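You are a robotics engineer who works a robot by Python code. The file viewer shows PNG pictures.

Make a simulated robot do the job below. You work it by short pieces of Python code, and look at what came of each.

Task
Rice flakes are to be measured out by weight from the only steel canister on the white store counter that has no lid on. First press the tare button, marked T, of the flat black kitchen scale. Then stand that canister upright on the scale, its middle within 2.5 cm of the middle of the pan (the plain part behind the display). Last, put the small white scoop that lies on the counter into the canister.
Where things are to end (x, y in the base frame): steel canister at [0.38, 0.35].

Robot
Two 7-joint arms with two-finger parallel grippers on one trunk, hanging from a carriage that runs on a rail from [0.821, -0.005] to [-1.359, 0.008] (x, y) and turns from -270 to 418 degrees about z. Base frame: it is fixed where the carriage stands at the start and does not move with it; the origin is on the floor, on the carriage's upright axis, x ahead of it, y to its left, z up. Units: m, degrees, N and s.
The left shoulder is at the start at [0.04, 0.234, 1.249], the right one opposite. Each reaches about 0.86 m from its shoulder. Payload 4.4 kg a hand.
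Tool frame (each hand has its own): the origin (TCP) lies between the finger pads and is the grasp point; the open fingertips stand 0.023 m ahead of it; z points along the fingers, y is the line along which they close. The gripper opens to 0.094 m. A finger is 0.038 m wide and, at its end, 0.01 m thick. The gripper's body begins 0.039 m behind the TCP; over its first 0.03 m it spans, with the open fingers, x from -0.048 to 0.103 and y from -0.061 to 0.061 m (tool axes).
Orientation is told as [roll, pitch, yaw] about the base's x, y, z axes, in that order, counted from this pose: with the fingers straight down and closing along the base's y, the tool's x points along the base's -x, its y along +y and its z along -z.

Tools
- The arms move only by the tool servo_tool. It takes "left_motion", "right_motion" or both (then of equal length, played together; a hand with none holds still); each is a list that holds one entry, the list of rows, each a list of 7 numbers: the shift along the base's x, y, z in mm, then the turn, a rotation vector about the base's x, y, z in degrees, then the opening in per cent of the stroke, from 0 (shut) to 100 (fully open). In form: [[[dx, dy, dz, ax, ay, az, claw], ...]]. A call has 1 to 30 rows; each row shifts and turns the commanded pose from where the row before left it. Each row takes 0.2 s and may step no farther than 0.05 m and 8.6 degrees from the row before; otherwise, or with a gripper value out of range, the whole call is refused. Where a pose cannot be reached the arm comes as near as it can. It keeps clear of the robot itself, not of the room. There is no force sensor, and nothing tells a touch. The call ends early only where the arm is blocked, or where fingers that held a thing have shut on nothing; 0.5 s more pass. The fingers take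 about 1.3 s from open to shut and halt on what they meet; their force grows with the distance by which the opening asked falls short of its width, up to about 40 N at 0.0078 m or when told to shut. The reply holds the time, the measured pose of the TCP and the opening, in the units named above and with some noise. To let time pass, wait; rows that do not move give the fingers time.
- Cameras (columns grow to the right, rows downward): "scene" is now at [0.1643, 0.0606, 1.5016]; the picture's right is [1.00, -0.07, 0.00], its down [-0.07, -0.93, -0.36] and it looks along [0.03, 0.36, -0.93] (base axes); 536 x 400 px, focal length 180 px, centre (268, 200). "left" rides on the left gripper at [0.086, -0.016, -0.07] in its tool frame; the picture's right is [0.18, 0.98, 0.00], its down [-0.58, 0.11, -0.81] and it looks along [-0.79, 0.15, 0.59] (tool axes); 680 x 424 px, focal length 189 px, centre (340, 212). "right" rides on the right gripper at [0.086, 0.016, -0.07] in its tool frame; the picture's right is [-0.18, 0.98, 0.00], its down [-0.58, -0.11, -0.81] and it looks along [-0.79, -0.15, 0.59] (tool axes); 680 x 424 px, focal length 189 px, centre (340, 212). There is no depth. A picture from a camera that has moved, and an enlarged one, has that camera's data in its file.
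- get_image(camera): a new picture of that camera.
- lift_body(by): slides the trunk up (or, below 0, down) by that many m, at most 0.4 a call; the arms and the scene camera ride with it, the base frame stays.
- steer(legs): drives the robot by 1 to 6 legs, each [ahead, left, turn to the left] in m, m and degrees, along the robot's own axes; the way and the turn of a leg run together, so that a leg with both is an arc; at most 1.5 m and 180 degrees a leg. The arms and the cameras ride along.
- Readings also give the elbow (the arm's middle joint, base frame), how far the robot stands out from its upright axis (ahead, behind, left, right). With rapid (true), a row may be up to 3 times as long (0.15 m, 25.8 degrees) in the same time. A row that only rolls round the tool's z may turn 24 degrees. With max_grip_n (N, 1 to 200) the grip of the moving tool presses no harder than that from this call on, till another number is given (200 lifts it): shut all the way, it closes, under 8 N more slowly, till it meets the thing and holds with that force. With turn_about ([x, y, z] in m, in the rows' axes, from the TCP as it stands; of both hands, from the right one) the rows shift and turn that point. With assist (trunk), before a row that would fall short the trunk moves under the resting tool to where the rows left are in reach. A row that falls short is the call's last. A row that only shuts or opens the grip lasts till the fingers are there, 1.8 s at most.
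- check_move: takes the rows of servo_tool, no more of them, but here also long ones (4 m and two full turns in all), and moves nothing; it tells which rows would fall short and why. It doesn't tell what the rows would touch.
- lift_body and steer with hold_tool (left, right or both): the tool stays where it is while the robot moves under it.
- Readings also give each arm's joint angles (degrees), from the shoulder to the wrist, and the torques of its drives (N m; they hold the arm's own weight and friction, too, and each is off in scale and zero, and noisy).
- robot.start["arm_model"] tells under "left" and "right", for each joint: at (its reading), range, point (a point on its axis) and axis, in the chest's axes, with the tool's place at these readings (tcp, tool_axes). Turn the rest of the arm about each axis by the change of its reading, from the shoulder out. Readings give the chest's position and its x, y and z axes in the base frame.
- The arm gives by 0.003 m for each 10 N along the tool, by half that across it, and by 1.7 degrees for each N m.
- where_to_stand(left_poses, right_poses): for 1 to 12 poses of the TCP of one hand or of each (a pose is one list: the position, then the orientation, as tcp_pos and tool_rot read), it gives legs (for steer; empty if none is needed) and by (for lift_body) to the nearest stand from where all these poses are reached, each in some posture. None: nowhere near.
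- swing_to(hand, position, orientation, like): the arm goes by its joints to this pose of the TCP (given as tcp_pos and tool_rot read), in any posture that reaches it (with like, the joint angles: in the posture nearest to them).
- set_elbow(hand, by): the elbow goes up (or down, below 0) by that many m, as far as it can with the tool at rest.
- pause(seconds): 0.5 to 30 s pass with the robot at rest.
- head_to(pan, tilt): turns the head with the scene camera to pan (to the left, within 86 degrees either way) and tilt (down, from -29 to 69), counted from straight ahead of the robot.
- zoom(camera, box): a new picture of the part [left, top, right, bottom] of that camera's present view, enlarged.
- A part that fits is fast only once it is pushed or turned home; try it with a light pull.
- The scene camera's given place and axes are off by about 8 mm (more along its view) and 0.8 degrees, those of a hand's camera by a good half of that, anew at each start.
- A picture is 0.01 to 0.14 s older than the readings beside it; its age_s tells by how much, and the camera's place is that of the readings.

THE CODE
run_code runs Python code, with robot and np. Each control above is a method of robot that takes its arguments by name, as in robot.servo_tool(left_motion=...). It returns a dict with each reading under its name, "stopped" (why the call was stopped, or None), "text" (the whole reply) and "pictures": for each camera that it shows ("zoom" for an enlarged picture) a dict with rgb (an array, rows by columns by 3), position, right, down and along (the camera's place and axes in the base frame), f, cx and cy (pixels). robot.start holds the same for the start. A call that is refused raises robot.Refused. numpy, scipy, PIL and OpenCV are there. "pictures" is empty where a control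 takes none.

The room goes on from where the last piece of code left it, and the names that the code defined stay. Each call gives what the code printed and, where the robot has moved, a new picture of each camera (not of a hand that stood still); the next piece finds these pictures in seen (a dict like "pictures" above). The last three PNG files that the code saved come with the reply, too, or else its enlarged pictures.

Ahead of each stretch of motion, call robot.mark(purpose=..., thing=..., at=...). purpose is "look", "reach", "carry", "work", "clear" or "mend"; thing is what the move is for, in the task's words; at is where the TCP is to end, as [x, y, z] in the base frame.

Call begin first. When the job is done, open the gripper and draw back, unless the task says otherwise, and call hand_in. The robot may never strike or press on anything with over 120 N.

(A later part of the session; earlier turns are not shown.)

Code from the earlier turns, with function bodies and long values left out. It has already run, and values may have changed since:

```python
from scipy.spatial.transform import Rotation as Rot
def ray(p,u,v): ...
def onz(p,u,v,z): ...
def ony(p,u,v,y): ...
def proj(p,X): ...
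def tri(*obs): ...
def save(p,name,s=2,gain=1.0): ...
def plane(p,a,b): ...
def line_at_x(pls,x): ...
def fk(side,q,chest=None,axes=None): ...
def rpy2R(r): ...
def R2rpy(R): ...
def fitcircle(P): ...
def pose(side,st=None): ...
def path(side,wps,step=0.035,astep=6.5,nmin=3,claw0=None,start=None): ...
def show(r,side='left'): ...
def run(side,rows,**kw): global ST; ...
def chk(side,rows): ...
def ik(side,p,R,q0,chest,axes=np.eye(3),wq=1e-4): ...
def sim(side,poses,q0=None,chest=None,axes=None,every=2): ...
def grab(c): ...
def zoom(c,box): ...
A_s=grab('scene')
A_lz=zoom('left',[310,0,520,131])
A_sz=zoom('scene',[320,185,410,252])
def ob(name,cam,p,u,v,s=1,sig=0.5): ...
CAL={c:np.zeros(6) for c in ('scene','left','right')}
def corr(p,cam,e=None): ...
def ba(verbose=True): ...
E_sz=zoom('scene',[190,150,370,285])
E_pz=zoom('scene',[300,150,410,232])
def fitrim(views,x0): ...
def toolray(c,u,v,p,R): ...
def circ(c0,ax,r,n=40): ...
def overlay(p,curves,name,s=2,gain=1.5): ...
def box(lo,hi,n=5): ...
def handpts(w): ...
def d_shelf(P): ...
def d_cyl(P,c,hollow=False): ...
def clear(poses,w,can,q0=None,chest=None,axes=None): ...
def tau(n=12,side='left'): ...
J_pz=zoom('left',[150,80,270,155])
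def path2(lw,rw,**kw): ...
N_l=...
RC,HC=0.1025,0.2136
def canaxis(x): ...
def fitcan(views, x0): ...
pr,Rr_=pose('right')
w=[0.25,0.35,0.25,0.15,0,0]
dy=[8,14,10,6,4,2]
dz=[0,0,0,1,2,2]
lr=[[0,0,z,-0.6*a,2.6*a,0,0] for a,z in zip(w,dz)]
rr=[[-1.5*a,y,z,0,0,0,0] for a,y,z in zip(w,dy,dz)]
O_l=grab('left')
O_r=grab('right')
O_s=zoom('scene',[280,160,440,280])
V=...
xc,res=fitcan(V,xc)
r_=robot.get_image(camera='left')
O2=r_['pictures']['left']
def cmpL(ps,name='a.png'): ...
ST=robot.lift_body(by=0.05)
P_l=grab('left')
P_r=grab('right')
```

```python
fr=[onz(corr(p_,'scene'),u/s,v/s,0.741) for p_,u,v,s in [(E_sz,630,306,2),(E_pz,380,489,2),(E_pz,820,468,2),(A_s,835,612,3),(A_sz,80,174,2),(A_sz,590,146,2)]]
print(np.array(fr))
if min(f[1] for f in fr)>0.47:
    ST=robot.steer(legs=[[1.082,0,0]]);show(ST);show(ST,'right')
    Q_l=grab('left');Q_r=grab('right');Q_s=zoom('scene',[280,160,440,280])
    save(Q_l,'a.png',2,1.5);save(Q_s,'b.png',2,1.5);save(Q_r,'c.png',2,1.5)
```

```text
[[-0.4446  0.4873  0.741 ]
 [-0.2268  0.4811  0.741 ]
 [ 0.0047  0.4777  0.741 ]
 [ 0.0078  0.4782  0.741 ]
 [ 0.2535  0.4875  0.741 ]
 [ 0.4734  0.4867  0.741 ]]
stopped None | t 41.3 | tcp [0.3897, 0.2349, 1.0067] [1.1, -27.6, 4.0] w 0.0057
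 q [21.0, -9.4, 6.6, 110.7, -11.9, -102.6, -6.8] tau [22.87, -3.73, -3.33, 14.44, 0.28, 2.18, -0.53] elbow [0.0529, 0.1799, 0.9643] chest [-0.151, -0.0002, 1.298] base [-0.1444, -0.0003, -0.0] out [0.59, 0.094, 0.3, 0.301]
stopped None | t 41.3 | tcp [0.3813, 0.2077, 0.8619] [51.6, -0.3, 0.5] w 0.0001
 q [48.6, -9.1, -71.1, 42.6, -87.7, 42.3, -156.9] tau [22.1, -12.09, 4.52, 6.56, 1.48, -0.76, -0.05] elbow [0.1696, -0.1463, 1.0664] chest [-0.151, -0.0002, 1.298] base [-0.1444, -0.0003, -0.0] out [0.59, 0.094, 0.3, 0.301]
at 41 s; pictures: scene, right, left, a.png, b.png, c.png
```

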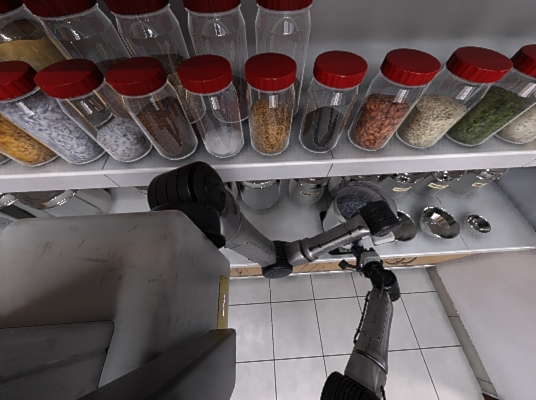

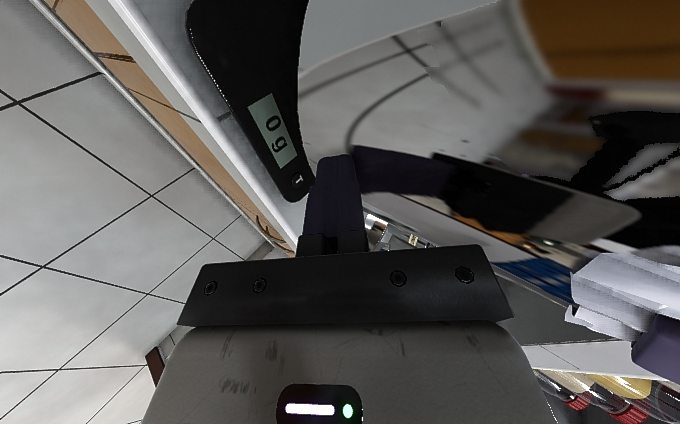

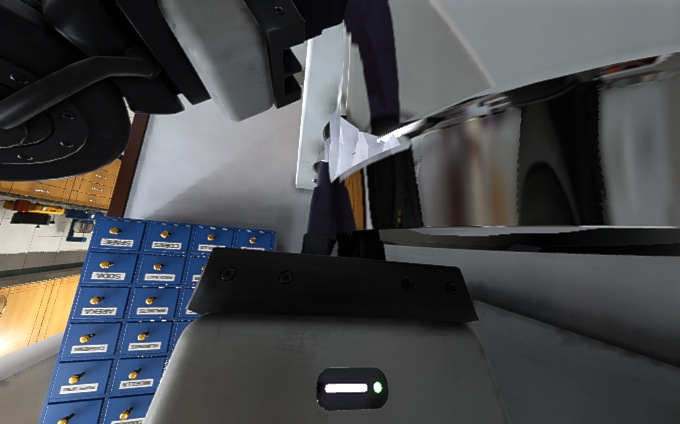

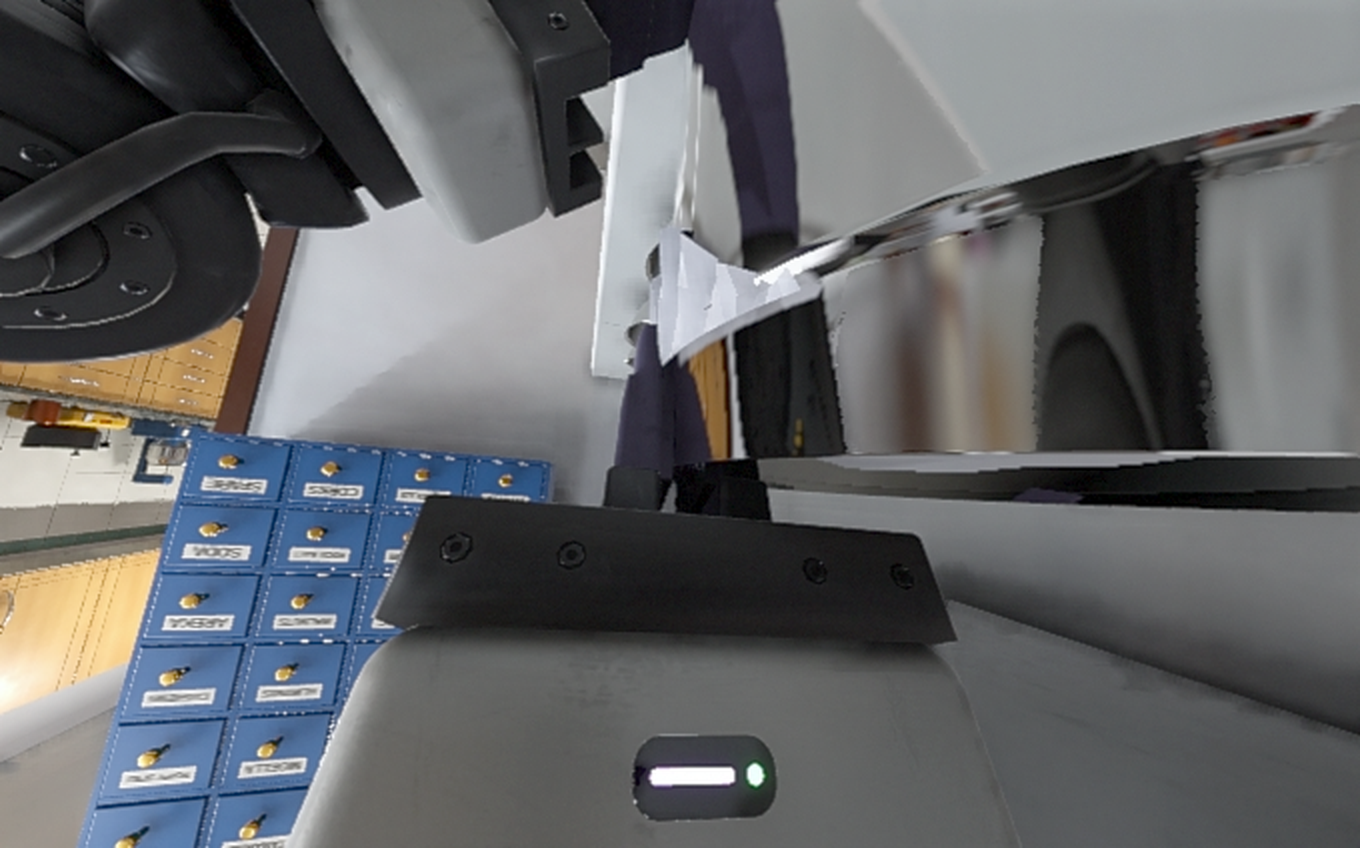

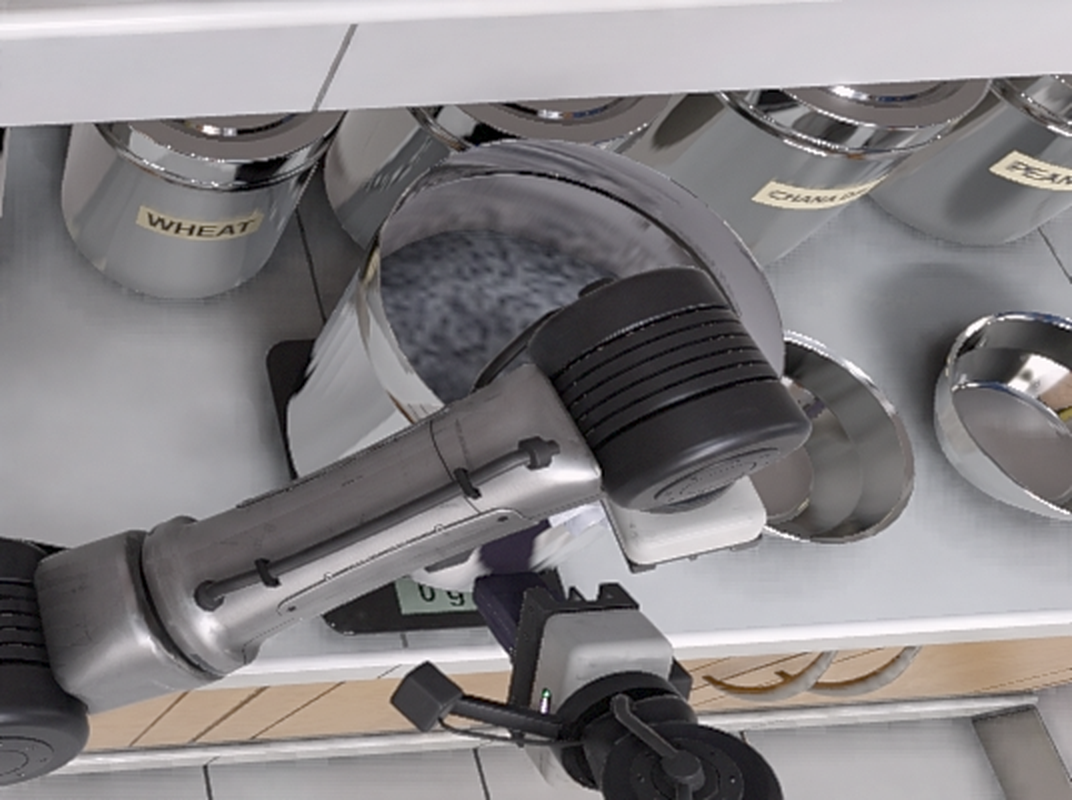

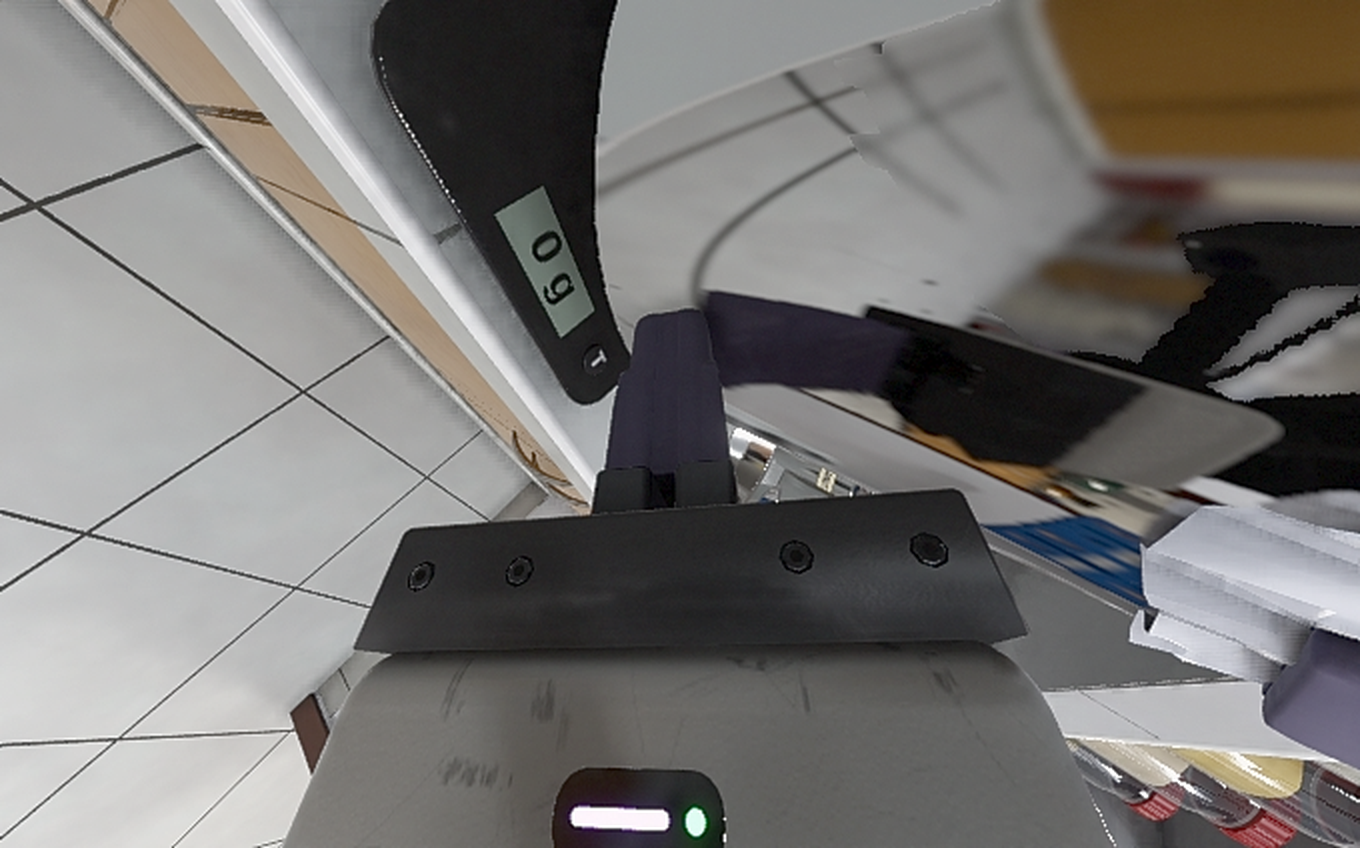

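```python
for n,uv in [('T',(596,359)),('dFL',(495,214)),('dBL',(543,186)),('dBR',(594,310)),('dFR',(561,337))]: ob(n,'right',Q_r,*uv,2,sig=1.2)
ob('dFL','scene',Q_s,403,615,2);ob('shelfseam_b','scene',Q_s,316,110,2)
X=ba(False);print(CAL['right'],X['T'],X['dBL'],X['dBR'],X['logo'])
pl=corr(A_lz,'left');out=np.array([onz(pl,u/2,v/2,X['dBL'][2]) for u,v in [(1060,2),(1180,42),(1190,205),(820,795),(720,835),(160,720),(94,630),(172,2)]]);print(out)
V=[(Q_s,'scene',2,0,RC,[(378,245),(402,196),(450,157),(530,139),(620,155),(700,197),(760,265),(785,345),(384,300),(415,370)]),
   (Q_s,'scene',2,HC,RC,[(287,425),(297,472),(420,583),(460,589)]),
   (Q_l,'left',2,0,RC,[(720,460),(900,453),(1100,451),(1350,453),(900,493),(1100,504),(1350,512)]),
   (Q_r,'right',2,HC,RC,[(615,5),(598,110),(595,200),(611,300),(628,350)])]
pl_,Rl_=pose('left');pr,Rr_=pose('right')
xc,res=fitcan(V,[0.383,0.335,1.017,-0.03,0]);print(xc,np.degrees(xc[3:]),res);base=xc[:3]-canaxis(xc)*HC;print('base',base)
```

```text
[ 0.0018 -0.001   0.0037  0.0012  0.0022 -0.003 ] [0.4371 0.2426 0.7606] [0.3529 0.2554 0.7577] [0.4129 0.2546 0.7581] [0.3821 0.4184 0.76  ]
[[0.299  0.3902 0.7577]
 [0.2991 0.4175 0.7577]
 [0.3191 0.4391 0.7577]
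 [0.451  0.4381 0.7577]
 [0.4682 0.4154 0.7577]
 [0.4665 0.2408 0.7577]
 [0.4465 0.2194 0.7577]
 [0.3314 0.2205 0.7577]]
[ 0.3832  0.3359  1.0169 -0.0275 -0.0032] [-1.5763 -0.185 ] [0.0015 0.0008 0.0019 0.0024 0.0024 0.001  0.0009 0.0003 0.0002 0.001
 0.0004 0.0002 0.001  0.0003 0.0006 0.0007 0.0007 0.0007 0.0019 0.0005
 0.0002 0.0014 0.0025 0.0026 0.0026 0.0005]
base [0.3891 0.3366 0.8034]
at 41 s; pictures: none, as the robot has not moved
```

```python
a_=np.cumsum([0,0.12,0.28,0.3,0.2,0.1,0,0,0,0]);z_=np.cumsum([0,3,7,10,9,7,5,3,2.5,2])/1000
def rigid(p):
    P=[base+np.array([-0.0075*a,0.016*a,-z])+Rot.from_rotvec([0,1.4*a,0],degrees=True).apply(p-base) for a,z in zip(a_,z_)]
    return [list(map(float,[*((P[i+1]-P[i])*1000),0,1.4*(a_[i+1]-a_[i]),0,0])) for i in range(len(P)-1)],P[-1]
(lr,le),(rr,re_)=rigid(pl_),rigid(pr)
t=robot.check_move(left_motion=[lr],right_motion=[rr])['text'];print(t)
print(ik('right',re_,Rr_,np.array(ST['right_joint angles']),ST['chest position'],ST['chest axes']))
```

```text
right hand would fall short: row 7 (row 7: joint 7 at its end (1 is at the shoulder); short by 0.005 m and 0.0 degrees; the last pose is in reach with the trunk moved by -0.15 m; with assist the robot looks for a place from which the rows are in reach)
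(array([  46.1886,  -18.3154,  -63.8275,   24.2386,  -86.5835,   41.8677,
       -172.    ]), np.float64(0.004997003531413805))
at 41 s; pictures: scene
```

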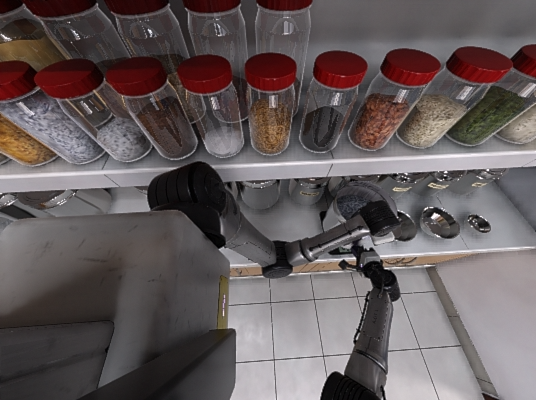

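```python
a_=np.cumsum([0,0.12,0.28,0.3,0.2,0.1]);z_=a_*0.008
(lr,le),(rr,re_)=rigid(pl_),rigid(pr)
t=robot.check_move(left_motion=[lr],right_motion=[rr])['text'];print(t)
if t=='every row is in reach':
    robot.mark(purpose='carry',thing='steel canister with no lid',at=(le-[0,0,0.04]).tolist())
    ST=robot.servo_tool(left_motion=[lr],right_motion=[rr]);show(ST);show(ST,'right');print(le,re_)
    el,er=pose('left')[0]-le,pose('right')[0]-re_
    if ST['stopped'] is None and max(np.abs(el).max(),np.abs(er).max())<0.004 and ST['left_gripper_width']<0.007:
        ST=robot.lift_body(by=-0.040);show(ST);show(ST,'right')
    U_l=grab('left');U_r=grab('right');U_s=zoom('scene',[280,160,440,280])
    save(U_l,'a.png',2,1.5);save(U_s,'b.png',2,1.5);save(U_r,'c.png',2,1.5)
```

```text
every row is in reach
stopped None | t 42.7 | tcp [0.3845, 0.2527, 0.9974] [1.6, -26.0, 3.7] w 0.0067
 q [20.8, -7.9, 8.2, 110.0, -10.6, -103.0, -8.0] tau [22.93, -1.96, -3.75, 16.08, -0.19, 2.26, -0.46] elbow [0.0494, 0.1868, 0.9594] chest [-0.151, -0.0004, 1.298] base [-0.1442, -0.0003, -0.0] out [0.586, 0.094, 0.299, 0.304]
stopped None | t 42.7 | tcp [0.3753, 0.2193, 0.852] [51.0, 1.0, 0.6] w 0.0001
 q [48.5, -12.5, -70.6, 37.2, -86.6, 42.8, -159.3] tau [20.79, -12.39, 2.87, 6.35, 1.46, -0.45, 0.09] elbow [0.1659, -0.1242, 1.068] chest [-0.151, -0.0004, 1.298] base [-0.1442, -0.0003, -0.0] out [0.586, 0.094, 0.299, 0.304]
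[0.3872 0.2509 0.9986] [0.3752 0.2237 0.8541]
at 43 s; pictures: scene, right, left, a.png, b.png, c.png
```

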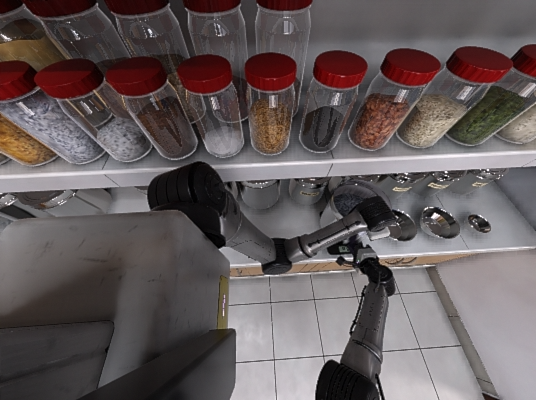

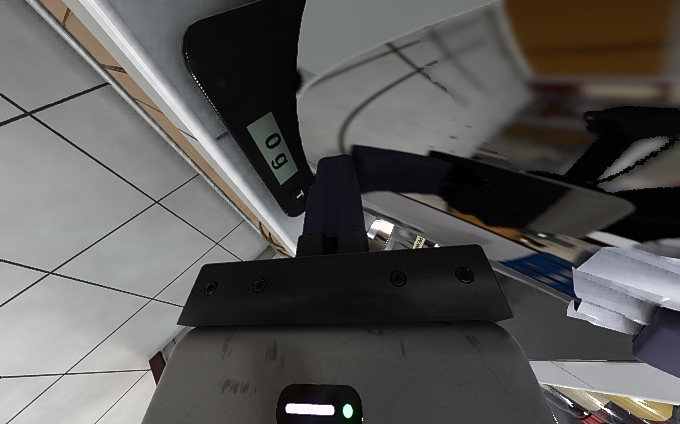

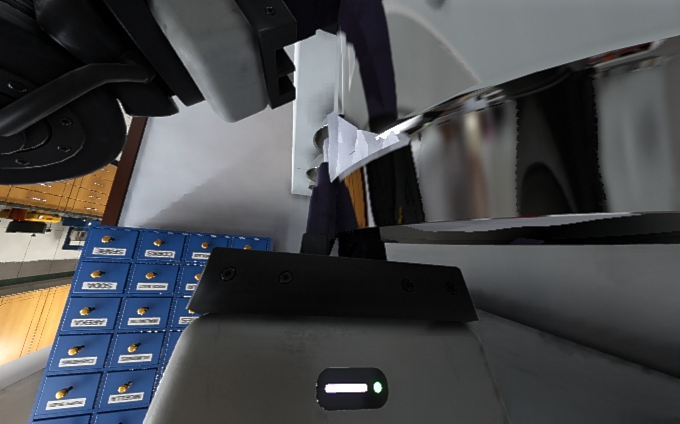

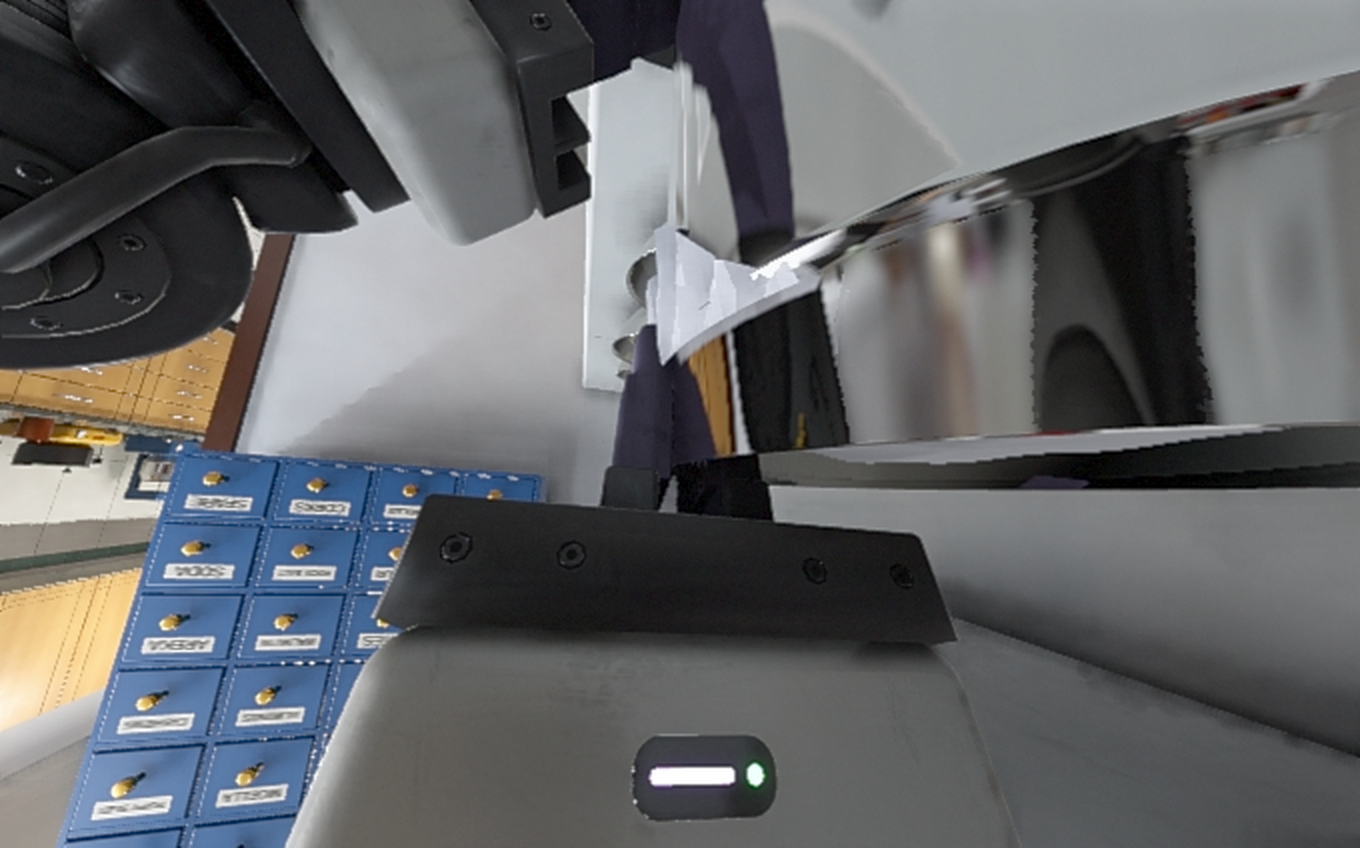

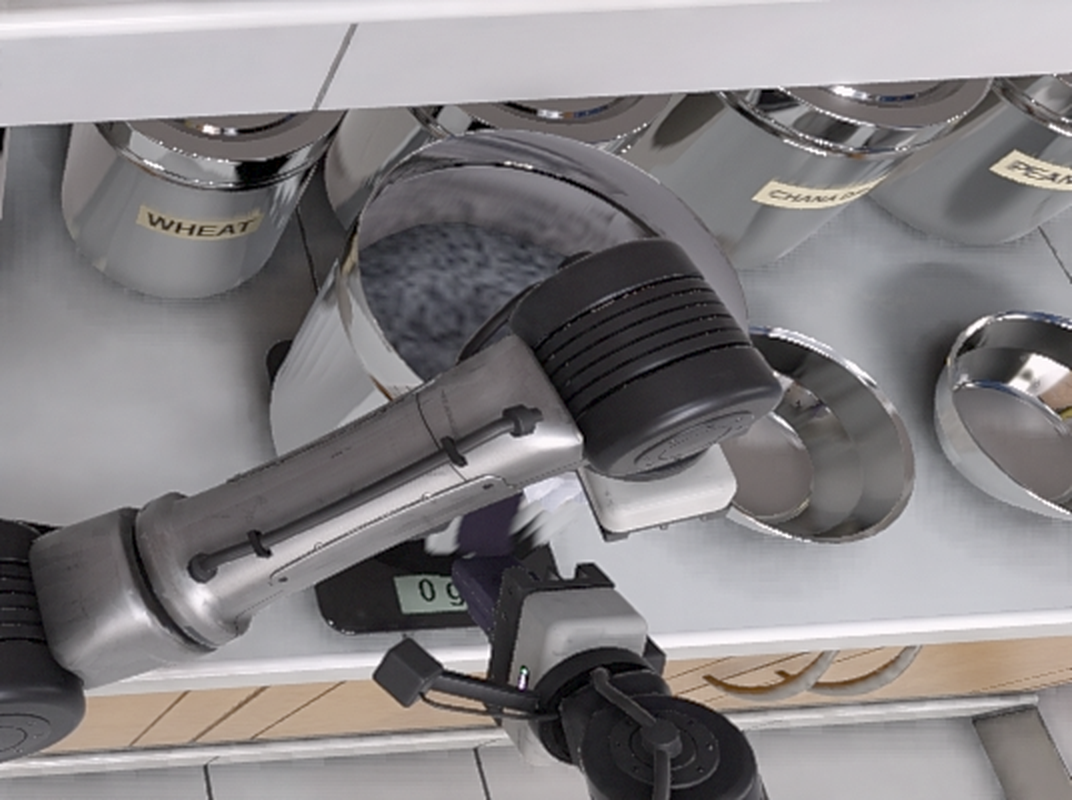

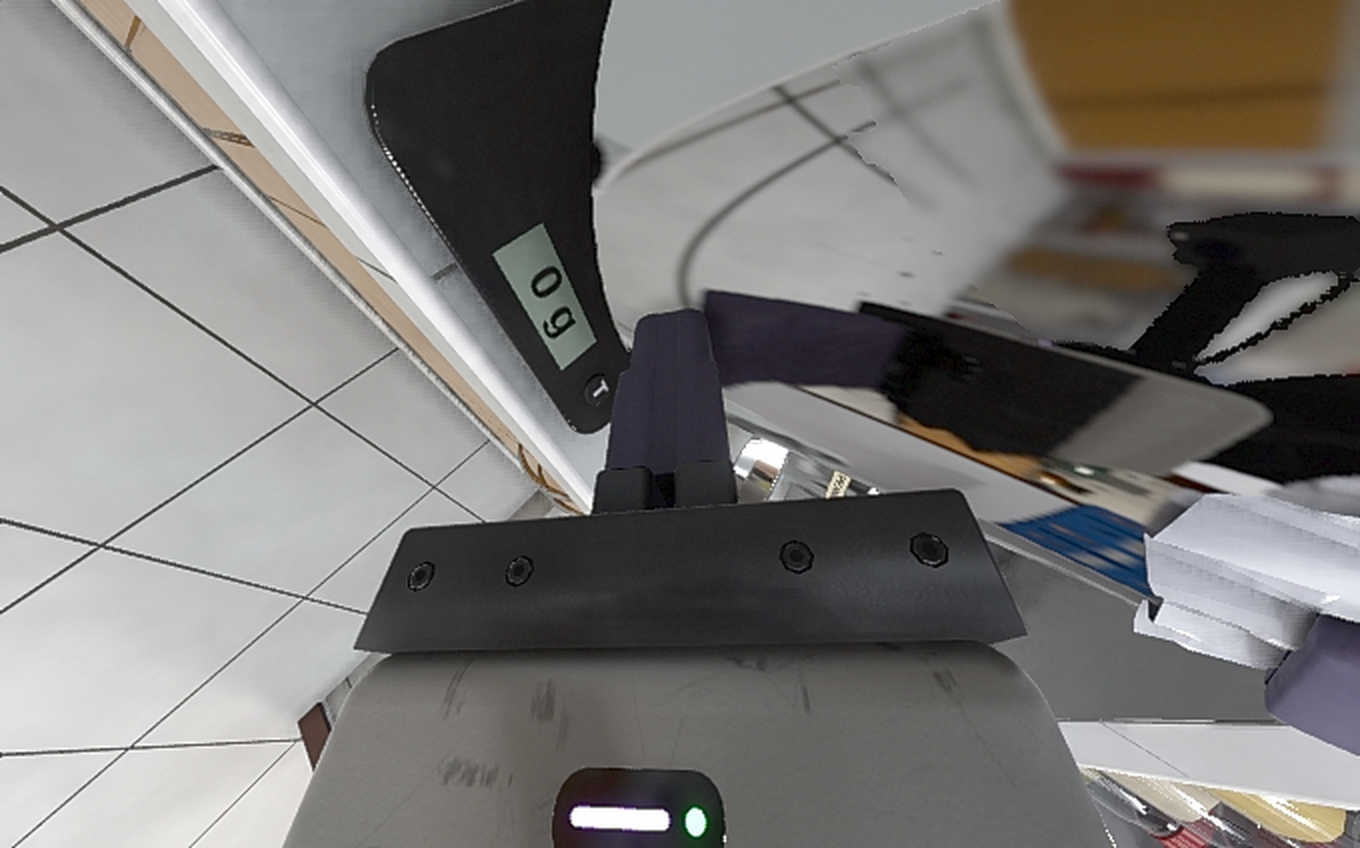

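```python
V=[(U_s,'scene',2,0,RC,[(357,235),(372,190),(420,148),(500,129),(590,145),(665,184),(722,245),(747,315),(363,285),(398,352)]),
   (U_s,'scene',2,HC,RC,[(272,415),(277,450),(430,553)]),
   (U_l,'left',2,0,RC,[(720,457),(900,441),(1100,430),(1350,422),(900,488),(1100,490),(1350,488)]),
   (U_r,'right',2,HC,RC,[(610,5),(594,110),(593,210),(609,305),(626,350)])]
xc,res=fitcan(V,xc);print(xc,np.degrees(xc[3:]),res);base=xc[:3]-canaxis(xc)*HC;print('base',base,np.linalg.norm(base[:2]-X['T'][:2])-RC-0.009)
```

```text
[ 0.3752  0.3468  1.0127 -0.0187 -0.0168] [-1.0733 -0.9609] [0.0011 0.0013 0.0012 0.0034 0.0045 0.0035 0.003  0.0032 0.0008 0.0025
 0.0032 0.0015 0.0108 0.0005 0.0011 0.0016 0.0019 0.0046 0.0042 0.0033
 0.0003 0.0005 0.0002 0.0014 0.0035]
base [0.3792 0.3504 0.7991] 0.010849809675083403
at 43 s; pictures: none, as the robot has not moved
```

```python
fs=[fitcan(V,[0.379,0.352,1.006,tx,ty]) for tx in (-0.03,0) for ty in (0.02,0.04)]
xc,res=min(fs,key=lambda f:(f[1]**2).sum());print(xc,np.degrees(xc[3:]),res);base=xc[:3]-canaxis(xc)*HC;print('base',base,np.linalg.norm(base[:2]-X['T'][:2])-RC-0.009)
```

```text
[ 0.3798  0.3551  1.005  -0.0147  0.016 ] [-0.8397  0.915 ] [0.0007 0.0002 0.0027 0.0039 0.0041 0.0026 0.0017 0.0011 0.0004 0.0008
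 0.0018 0.0003 0.0103 0.002  0.002  0.0018 0.0018 0.0007 0.0006 0.0001
 0.0001 0.0009 0.0009 0.0003 0.0022]
base [0.3829 0.3517 0.7915] 0.010259518255591802
at 43 s; pictures: none, as the robot has not moved
```

```python
ST=robot.lift_body(by=-0.039);show(ST);show(ST,'right')
V_l=grab('left');V_r=grab('right');V_s=zoom('scene',[280,160,440,280])
save(V_s,'b.png',2,1.5);save(V_r,'c.png',2,1.5)
```

```text
stopped None | t 43.8 | tcp [0.3863, 0.2518, 0.9603] [2.0, -25.6, 4.1] w 0.0058
 q [21.0, -8.4, 8.1, 110.0, -11.6, -103.5, -8.0] tau [21.55, -0.22, -2.37, 15.77, -0.21, 2.7, -0.51] elbow [0.0524, 0.1822, 0.9245] chest [-0.1506, -0.0002, 1.2597] base [-0.1442, -0.0003, -0.0] out [0.585, 0.094, 0.299, 0.303]
stopped None | t 43.8 | tcp [0.3751, 0.2231, 0.8149] [51.5, 1.0, 0.7] w 0.0001
 q [48.5, -12.7, -70.4, 37.1, -86.5, 42.8, -159.4] tau [19.05, -8.7, 2.11, 4.2, 0.79, -0.3, -0.05] elbow [0.1639, -0.122, 1.03] chest [-0.1506, -0.0002, 1.2597] base [-0.1442, -0.0003, -0.0] out [0.585, 0.094, 0.299, 0.303]
at 44 s; pictures: scene, right, left, b.png, c.png
```

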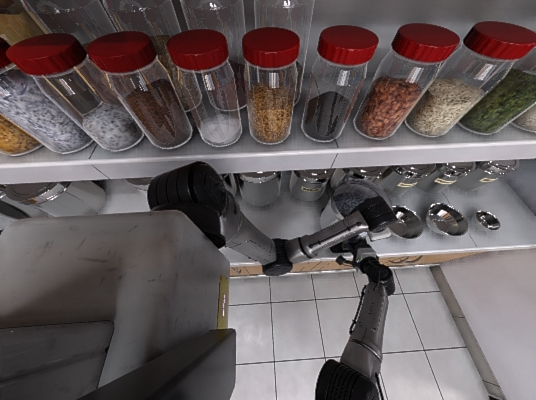

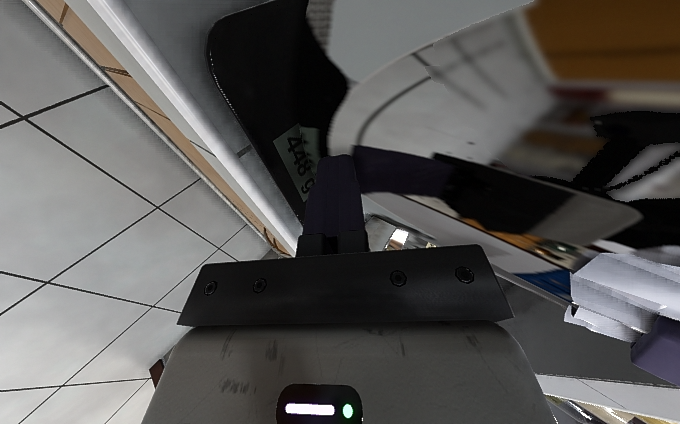

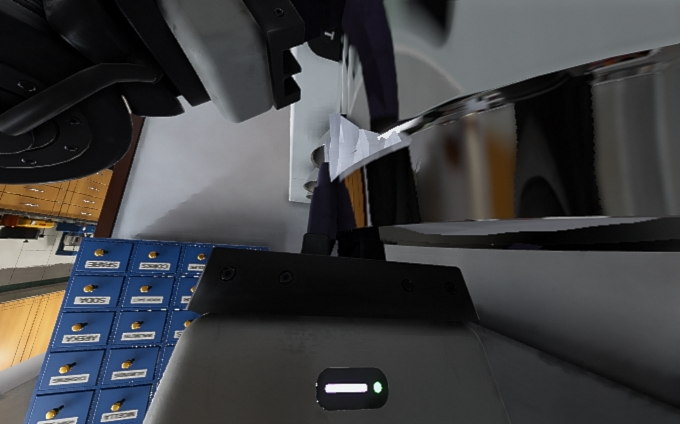

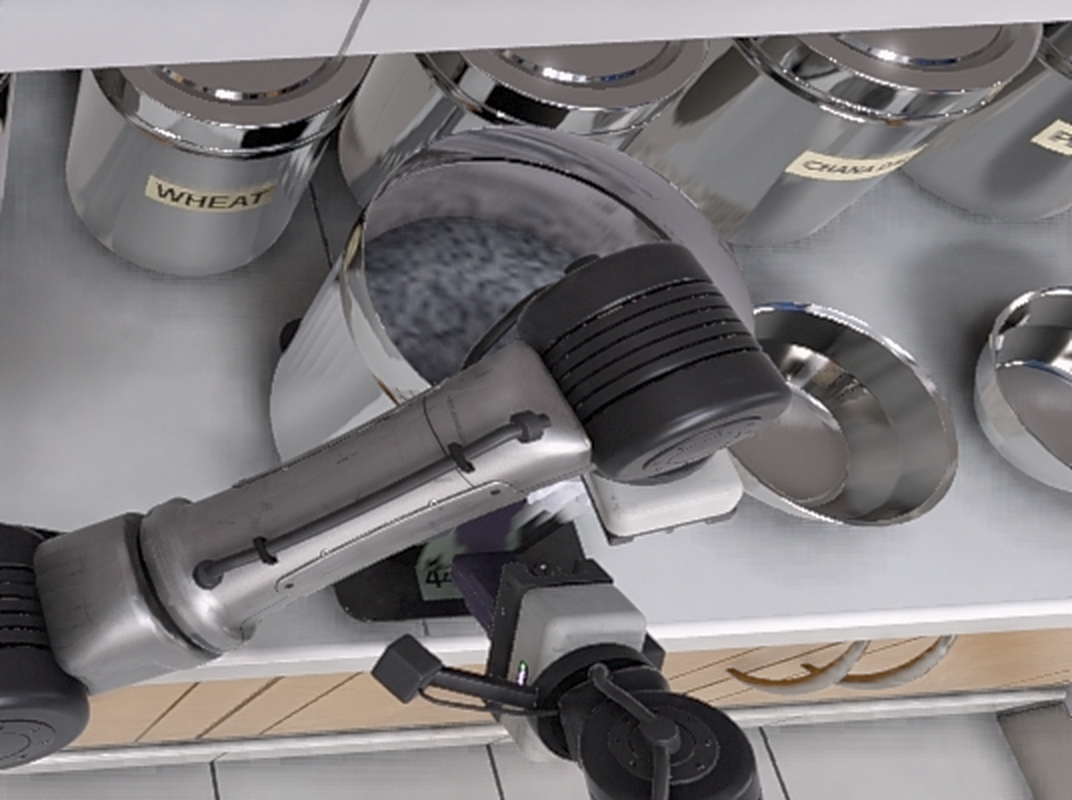

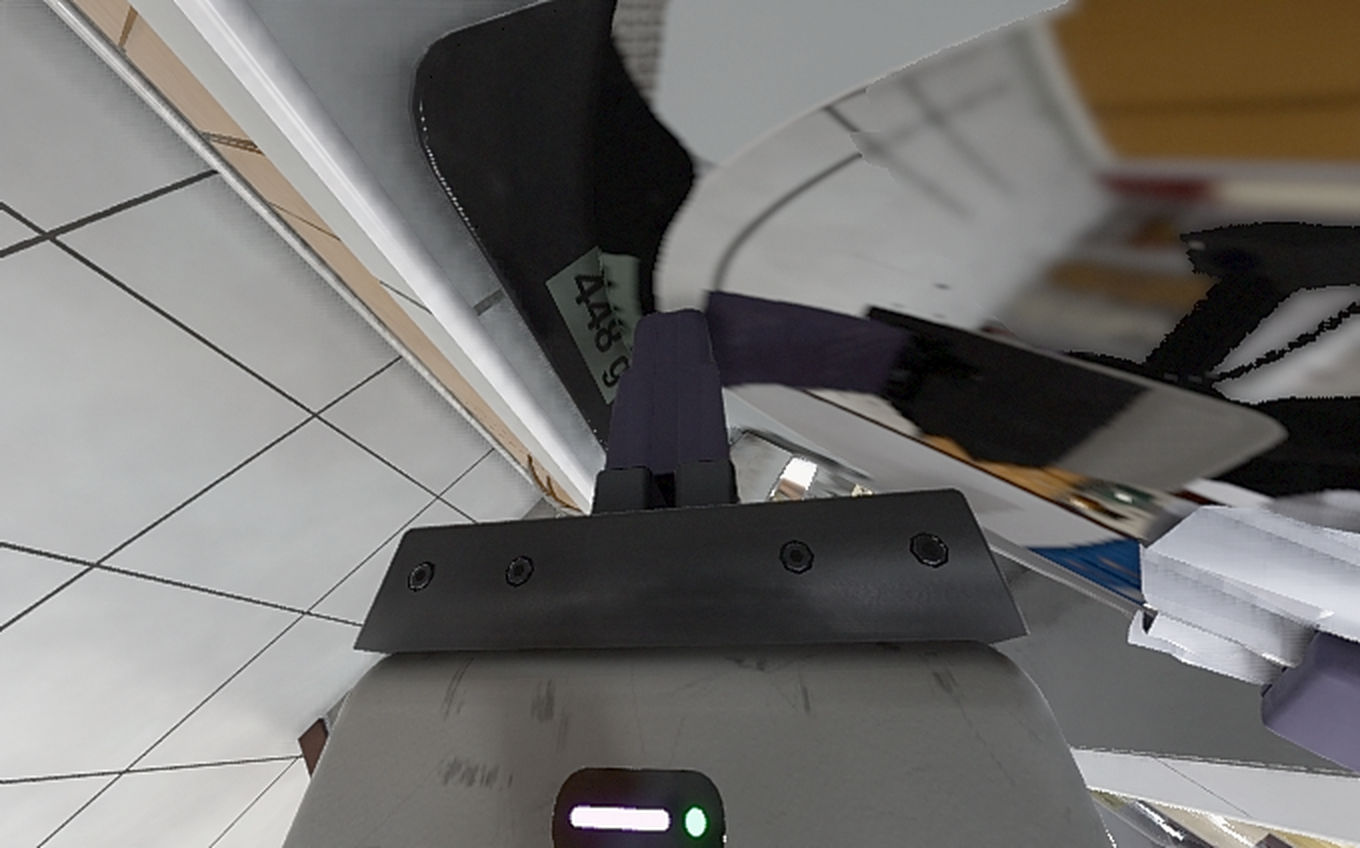

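```python
pr,Rr_=pose('right')
robot.mark(purpose='clear',thing='steel canister with no lid',at=(pr+[-0.03,-0.19,0.05]).tolist())
w=np.array([0,0.02,0.08,0.17,0.22,0.22,0.18,0.08,0.03])
rr=[[-30*a,-190*a,50*a,0,0,0,0] for a in w]
lr=[[0,0,-z,-0.35*z,0,0,0] for z in (2,2,1,0,0,0,0,0,0)]
ST=robot.servo_tool(left_motion=[lr],right_motion=[rr]);show(ST);show(ST,'right')
W_l=grab('left');W_r=grab('right');W_s=zoom('scene',[305,170,425,260])
save(W_s,'b.png',2,1.5);save(W_r,'c.png',2,1.5)
def oncyl(p,u,v,c,r):
    o,d=ray(p,u,v);q=o[:2]-c[:2];a=d[:2]@d[:2];b=q@d[:2];t=(-b+np.sqrt(b*b-a*(q@q-r*r)))/a;return o+t*d
c=corr(V_s,'scene')
for uv in [(372,243),(400,226),(440,217),(520,225),(570,252),(420,163),(500,158),(600,190)]:print(uv,oncyl(c,uv[0]/2,uv[1]/2,np.array([0.382,0.353]),0.102))
```

```text
stopped None | t 46.6 | tcp [0.3871, 0.2495, 0.9581] [1.2, -25.1, 4.3] w 0.0053
 q [21.0, -8.5, 8.4, 109.8, -11.2, -103.8, -8.0] tau [16.05, 0.74, 0.01, 12.35, -0.78, 2.18, -0.07] elbow [0.0524, 0.1822, 0.9245] chest [-0.149, 0.0009, 1.2606] base [-0.1442, -0.0003, -0.0] out [0.564, 0.094, 0.299, 0.43]
stopped None | t 46.6 | tcp [0.3449, 0.0335, 0.8638] [51.5, 1.0, 0.7] w 0.0001
 q [46.3, 22.6, -73.0, 84.0, -90.7, 44.5, -141.2] tau [19.0, -0.4, 5.93, 4.27, 0.63, -0.42, 0.03] elbow [0.1537, -0.3525, 1.0194] chest [-0.149, 0.0009, 1.2606] base [-0.1442, -0.0003, -0.0] out [0.564, 0.094, 0.299, 0.43]
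(372, 243) [0.3439 0.4476 0.8471]
(400, 226) [0.3601 0.4526 0.859 ]
(440, 217) [0.3859 0.4549 0.8639]
(520, 225) [0.4327 0.4415 0.8705]
(570, 252) [0.4591 0.4198 0.8696]
(420, 163) [0.3412 0.4465 0.9434]
(500, 158) [0.3969 0.4539 0.9326]
(600, 190) [0.4511 0.428  0.9308]
at 47 s; pictures: scene, right, b.png, c.png
```

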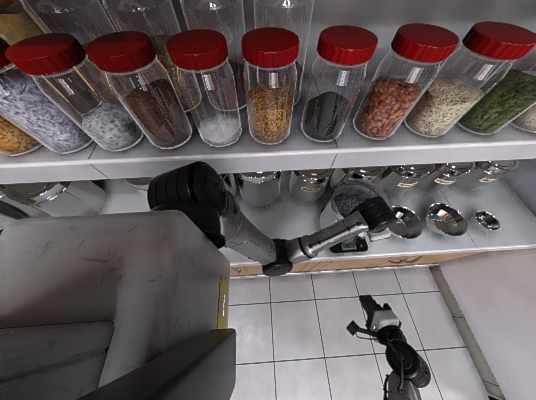

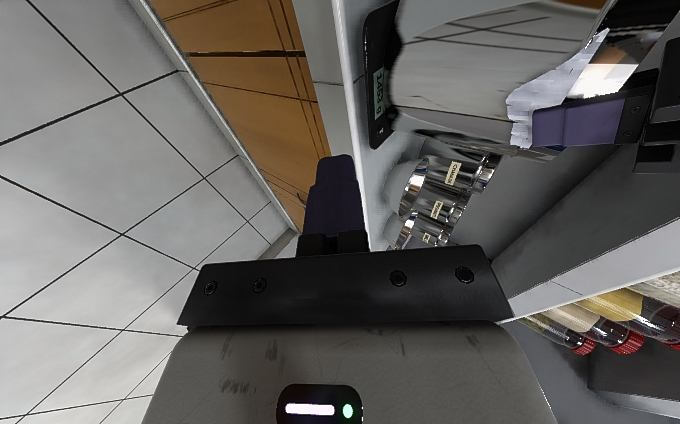

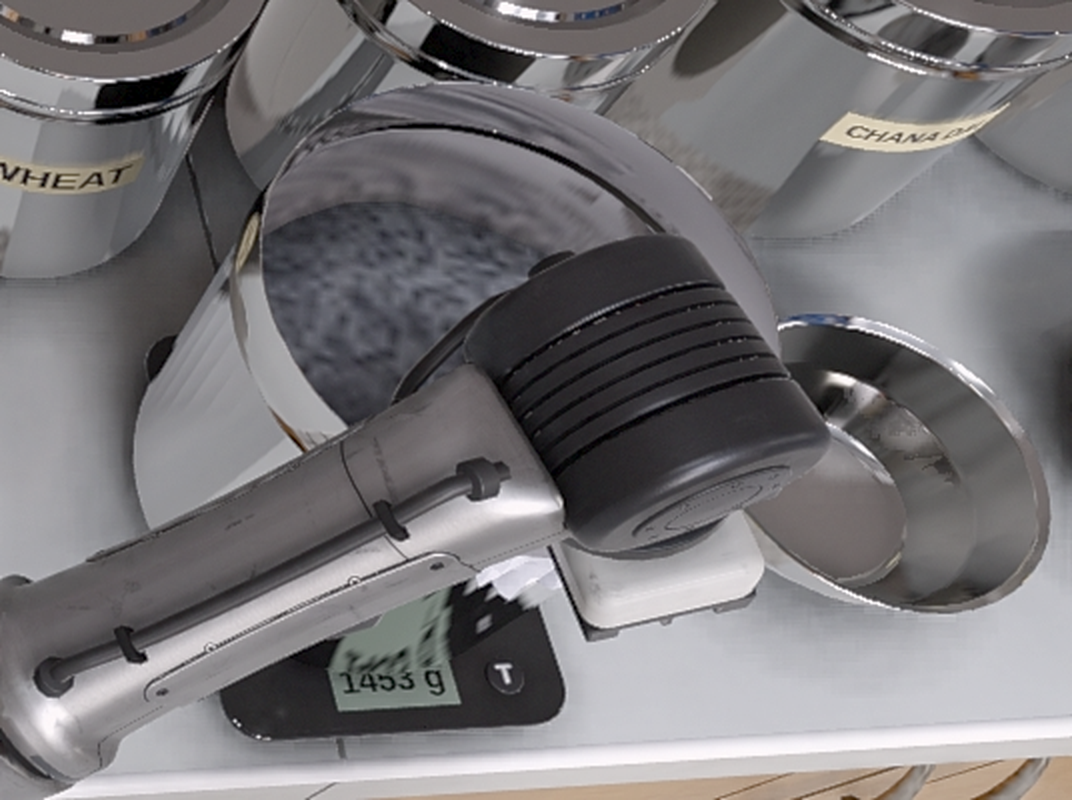

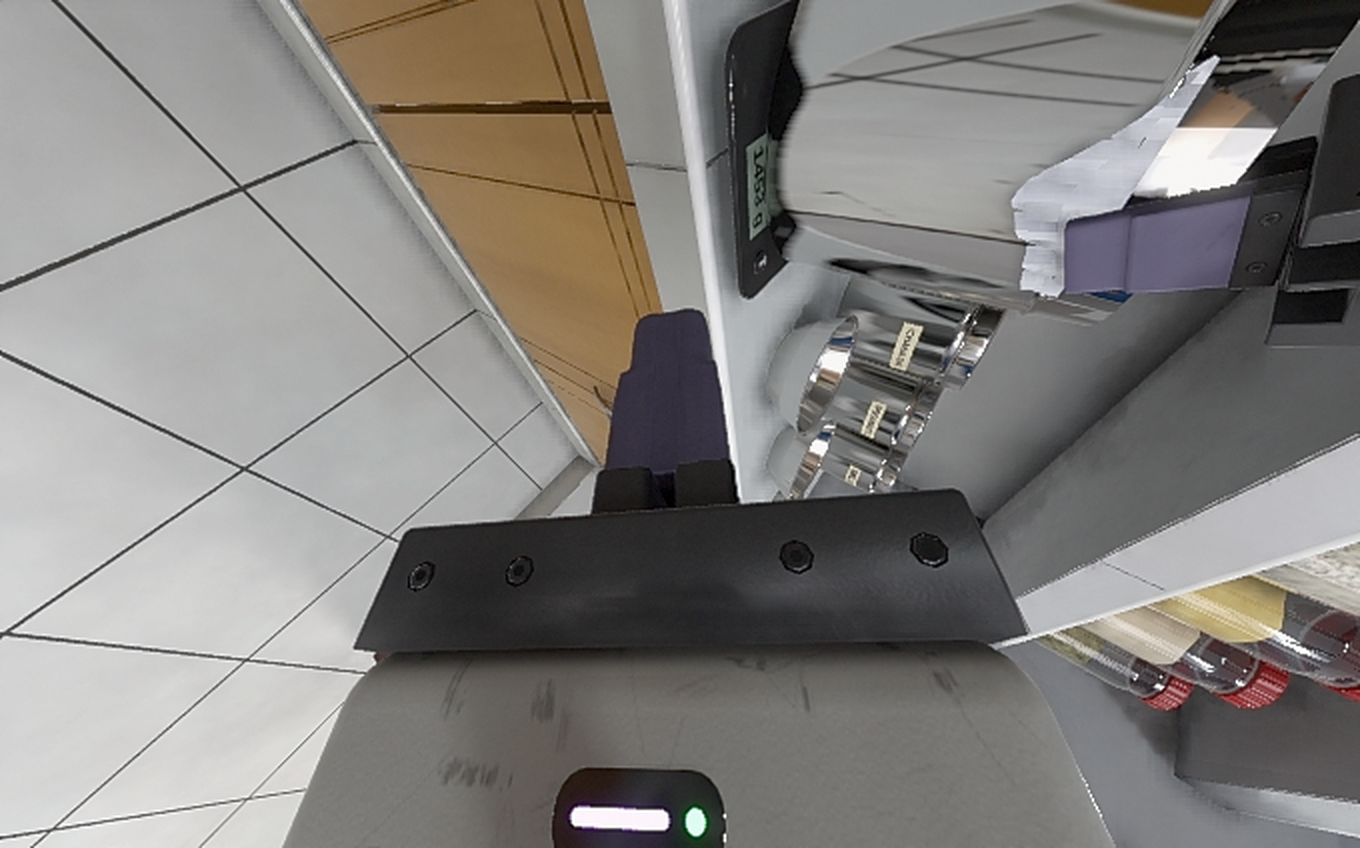

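```python
pl_,Rl_=pose('left')
up=pl_+[-0.005,0,0.075]
rows,ps=path('left',[(pl_+[0,0,0.045],rpy2R([0,-28,4]),42),(up,rpy2R([0,-30,4]),42)],claw0=42,step=0.025)
rows=[[0,0,0,0,0,0,42]]+rows
print(chk('left',rows))
robot.mark(purpose='clear',thing='steel canister with no lid',at=up.tolist())
run('left',rows)
Y_l=grab('left');Y_r=grab('right');Y_s=zoom('scene',[305,170,425,260])
save(Y_l,'a.png',2,1.5);save(Y_s,'b.png',2,1.5);save(J_pz,'c.png',2,1.2)
```

```text
every row is in reach
stopped None | t 49.3 | tcp [0.382, 0.2531, 1.03] [-2.0, -31.0, 4.6] w 0.0401
 q [25.5, -8.5, 9.3, 117.4, -8.4, -110.3, -9.1] tau [14.3, -1.32, 0.47, 7.13, 0.09, 0.98, -0.03] elbow [0.0792, 0.1836, 0.9391] chest [-0.1504, 0.0014, 1.2602] base [-0.1442, -0.0003, -0.0] out [0.562, 0.094, 0.301, 0.429]
at 49 s; pictures: scene, left, a.png, b.png, c.png
```

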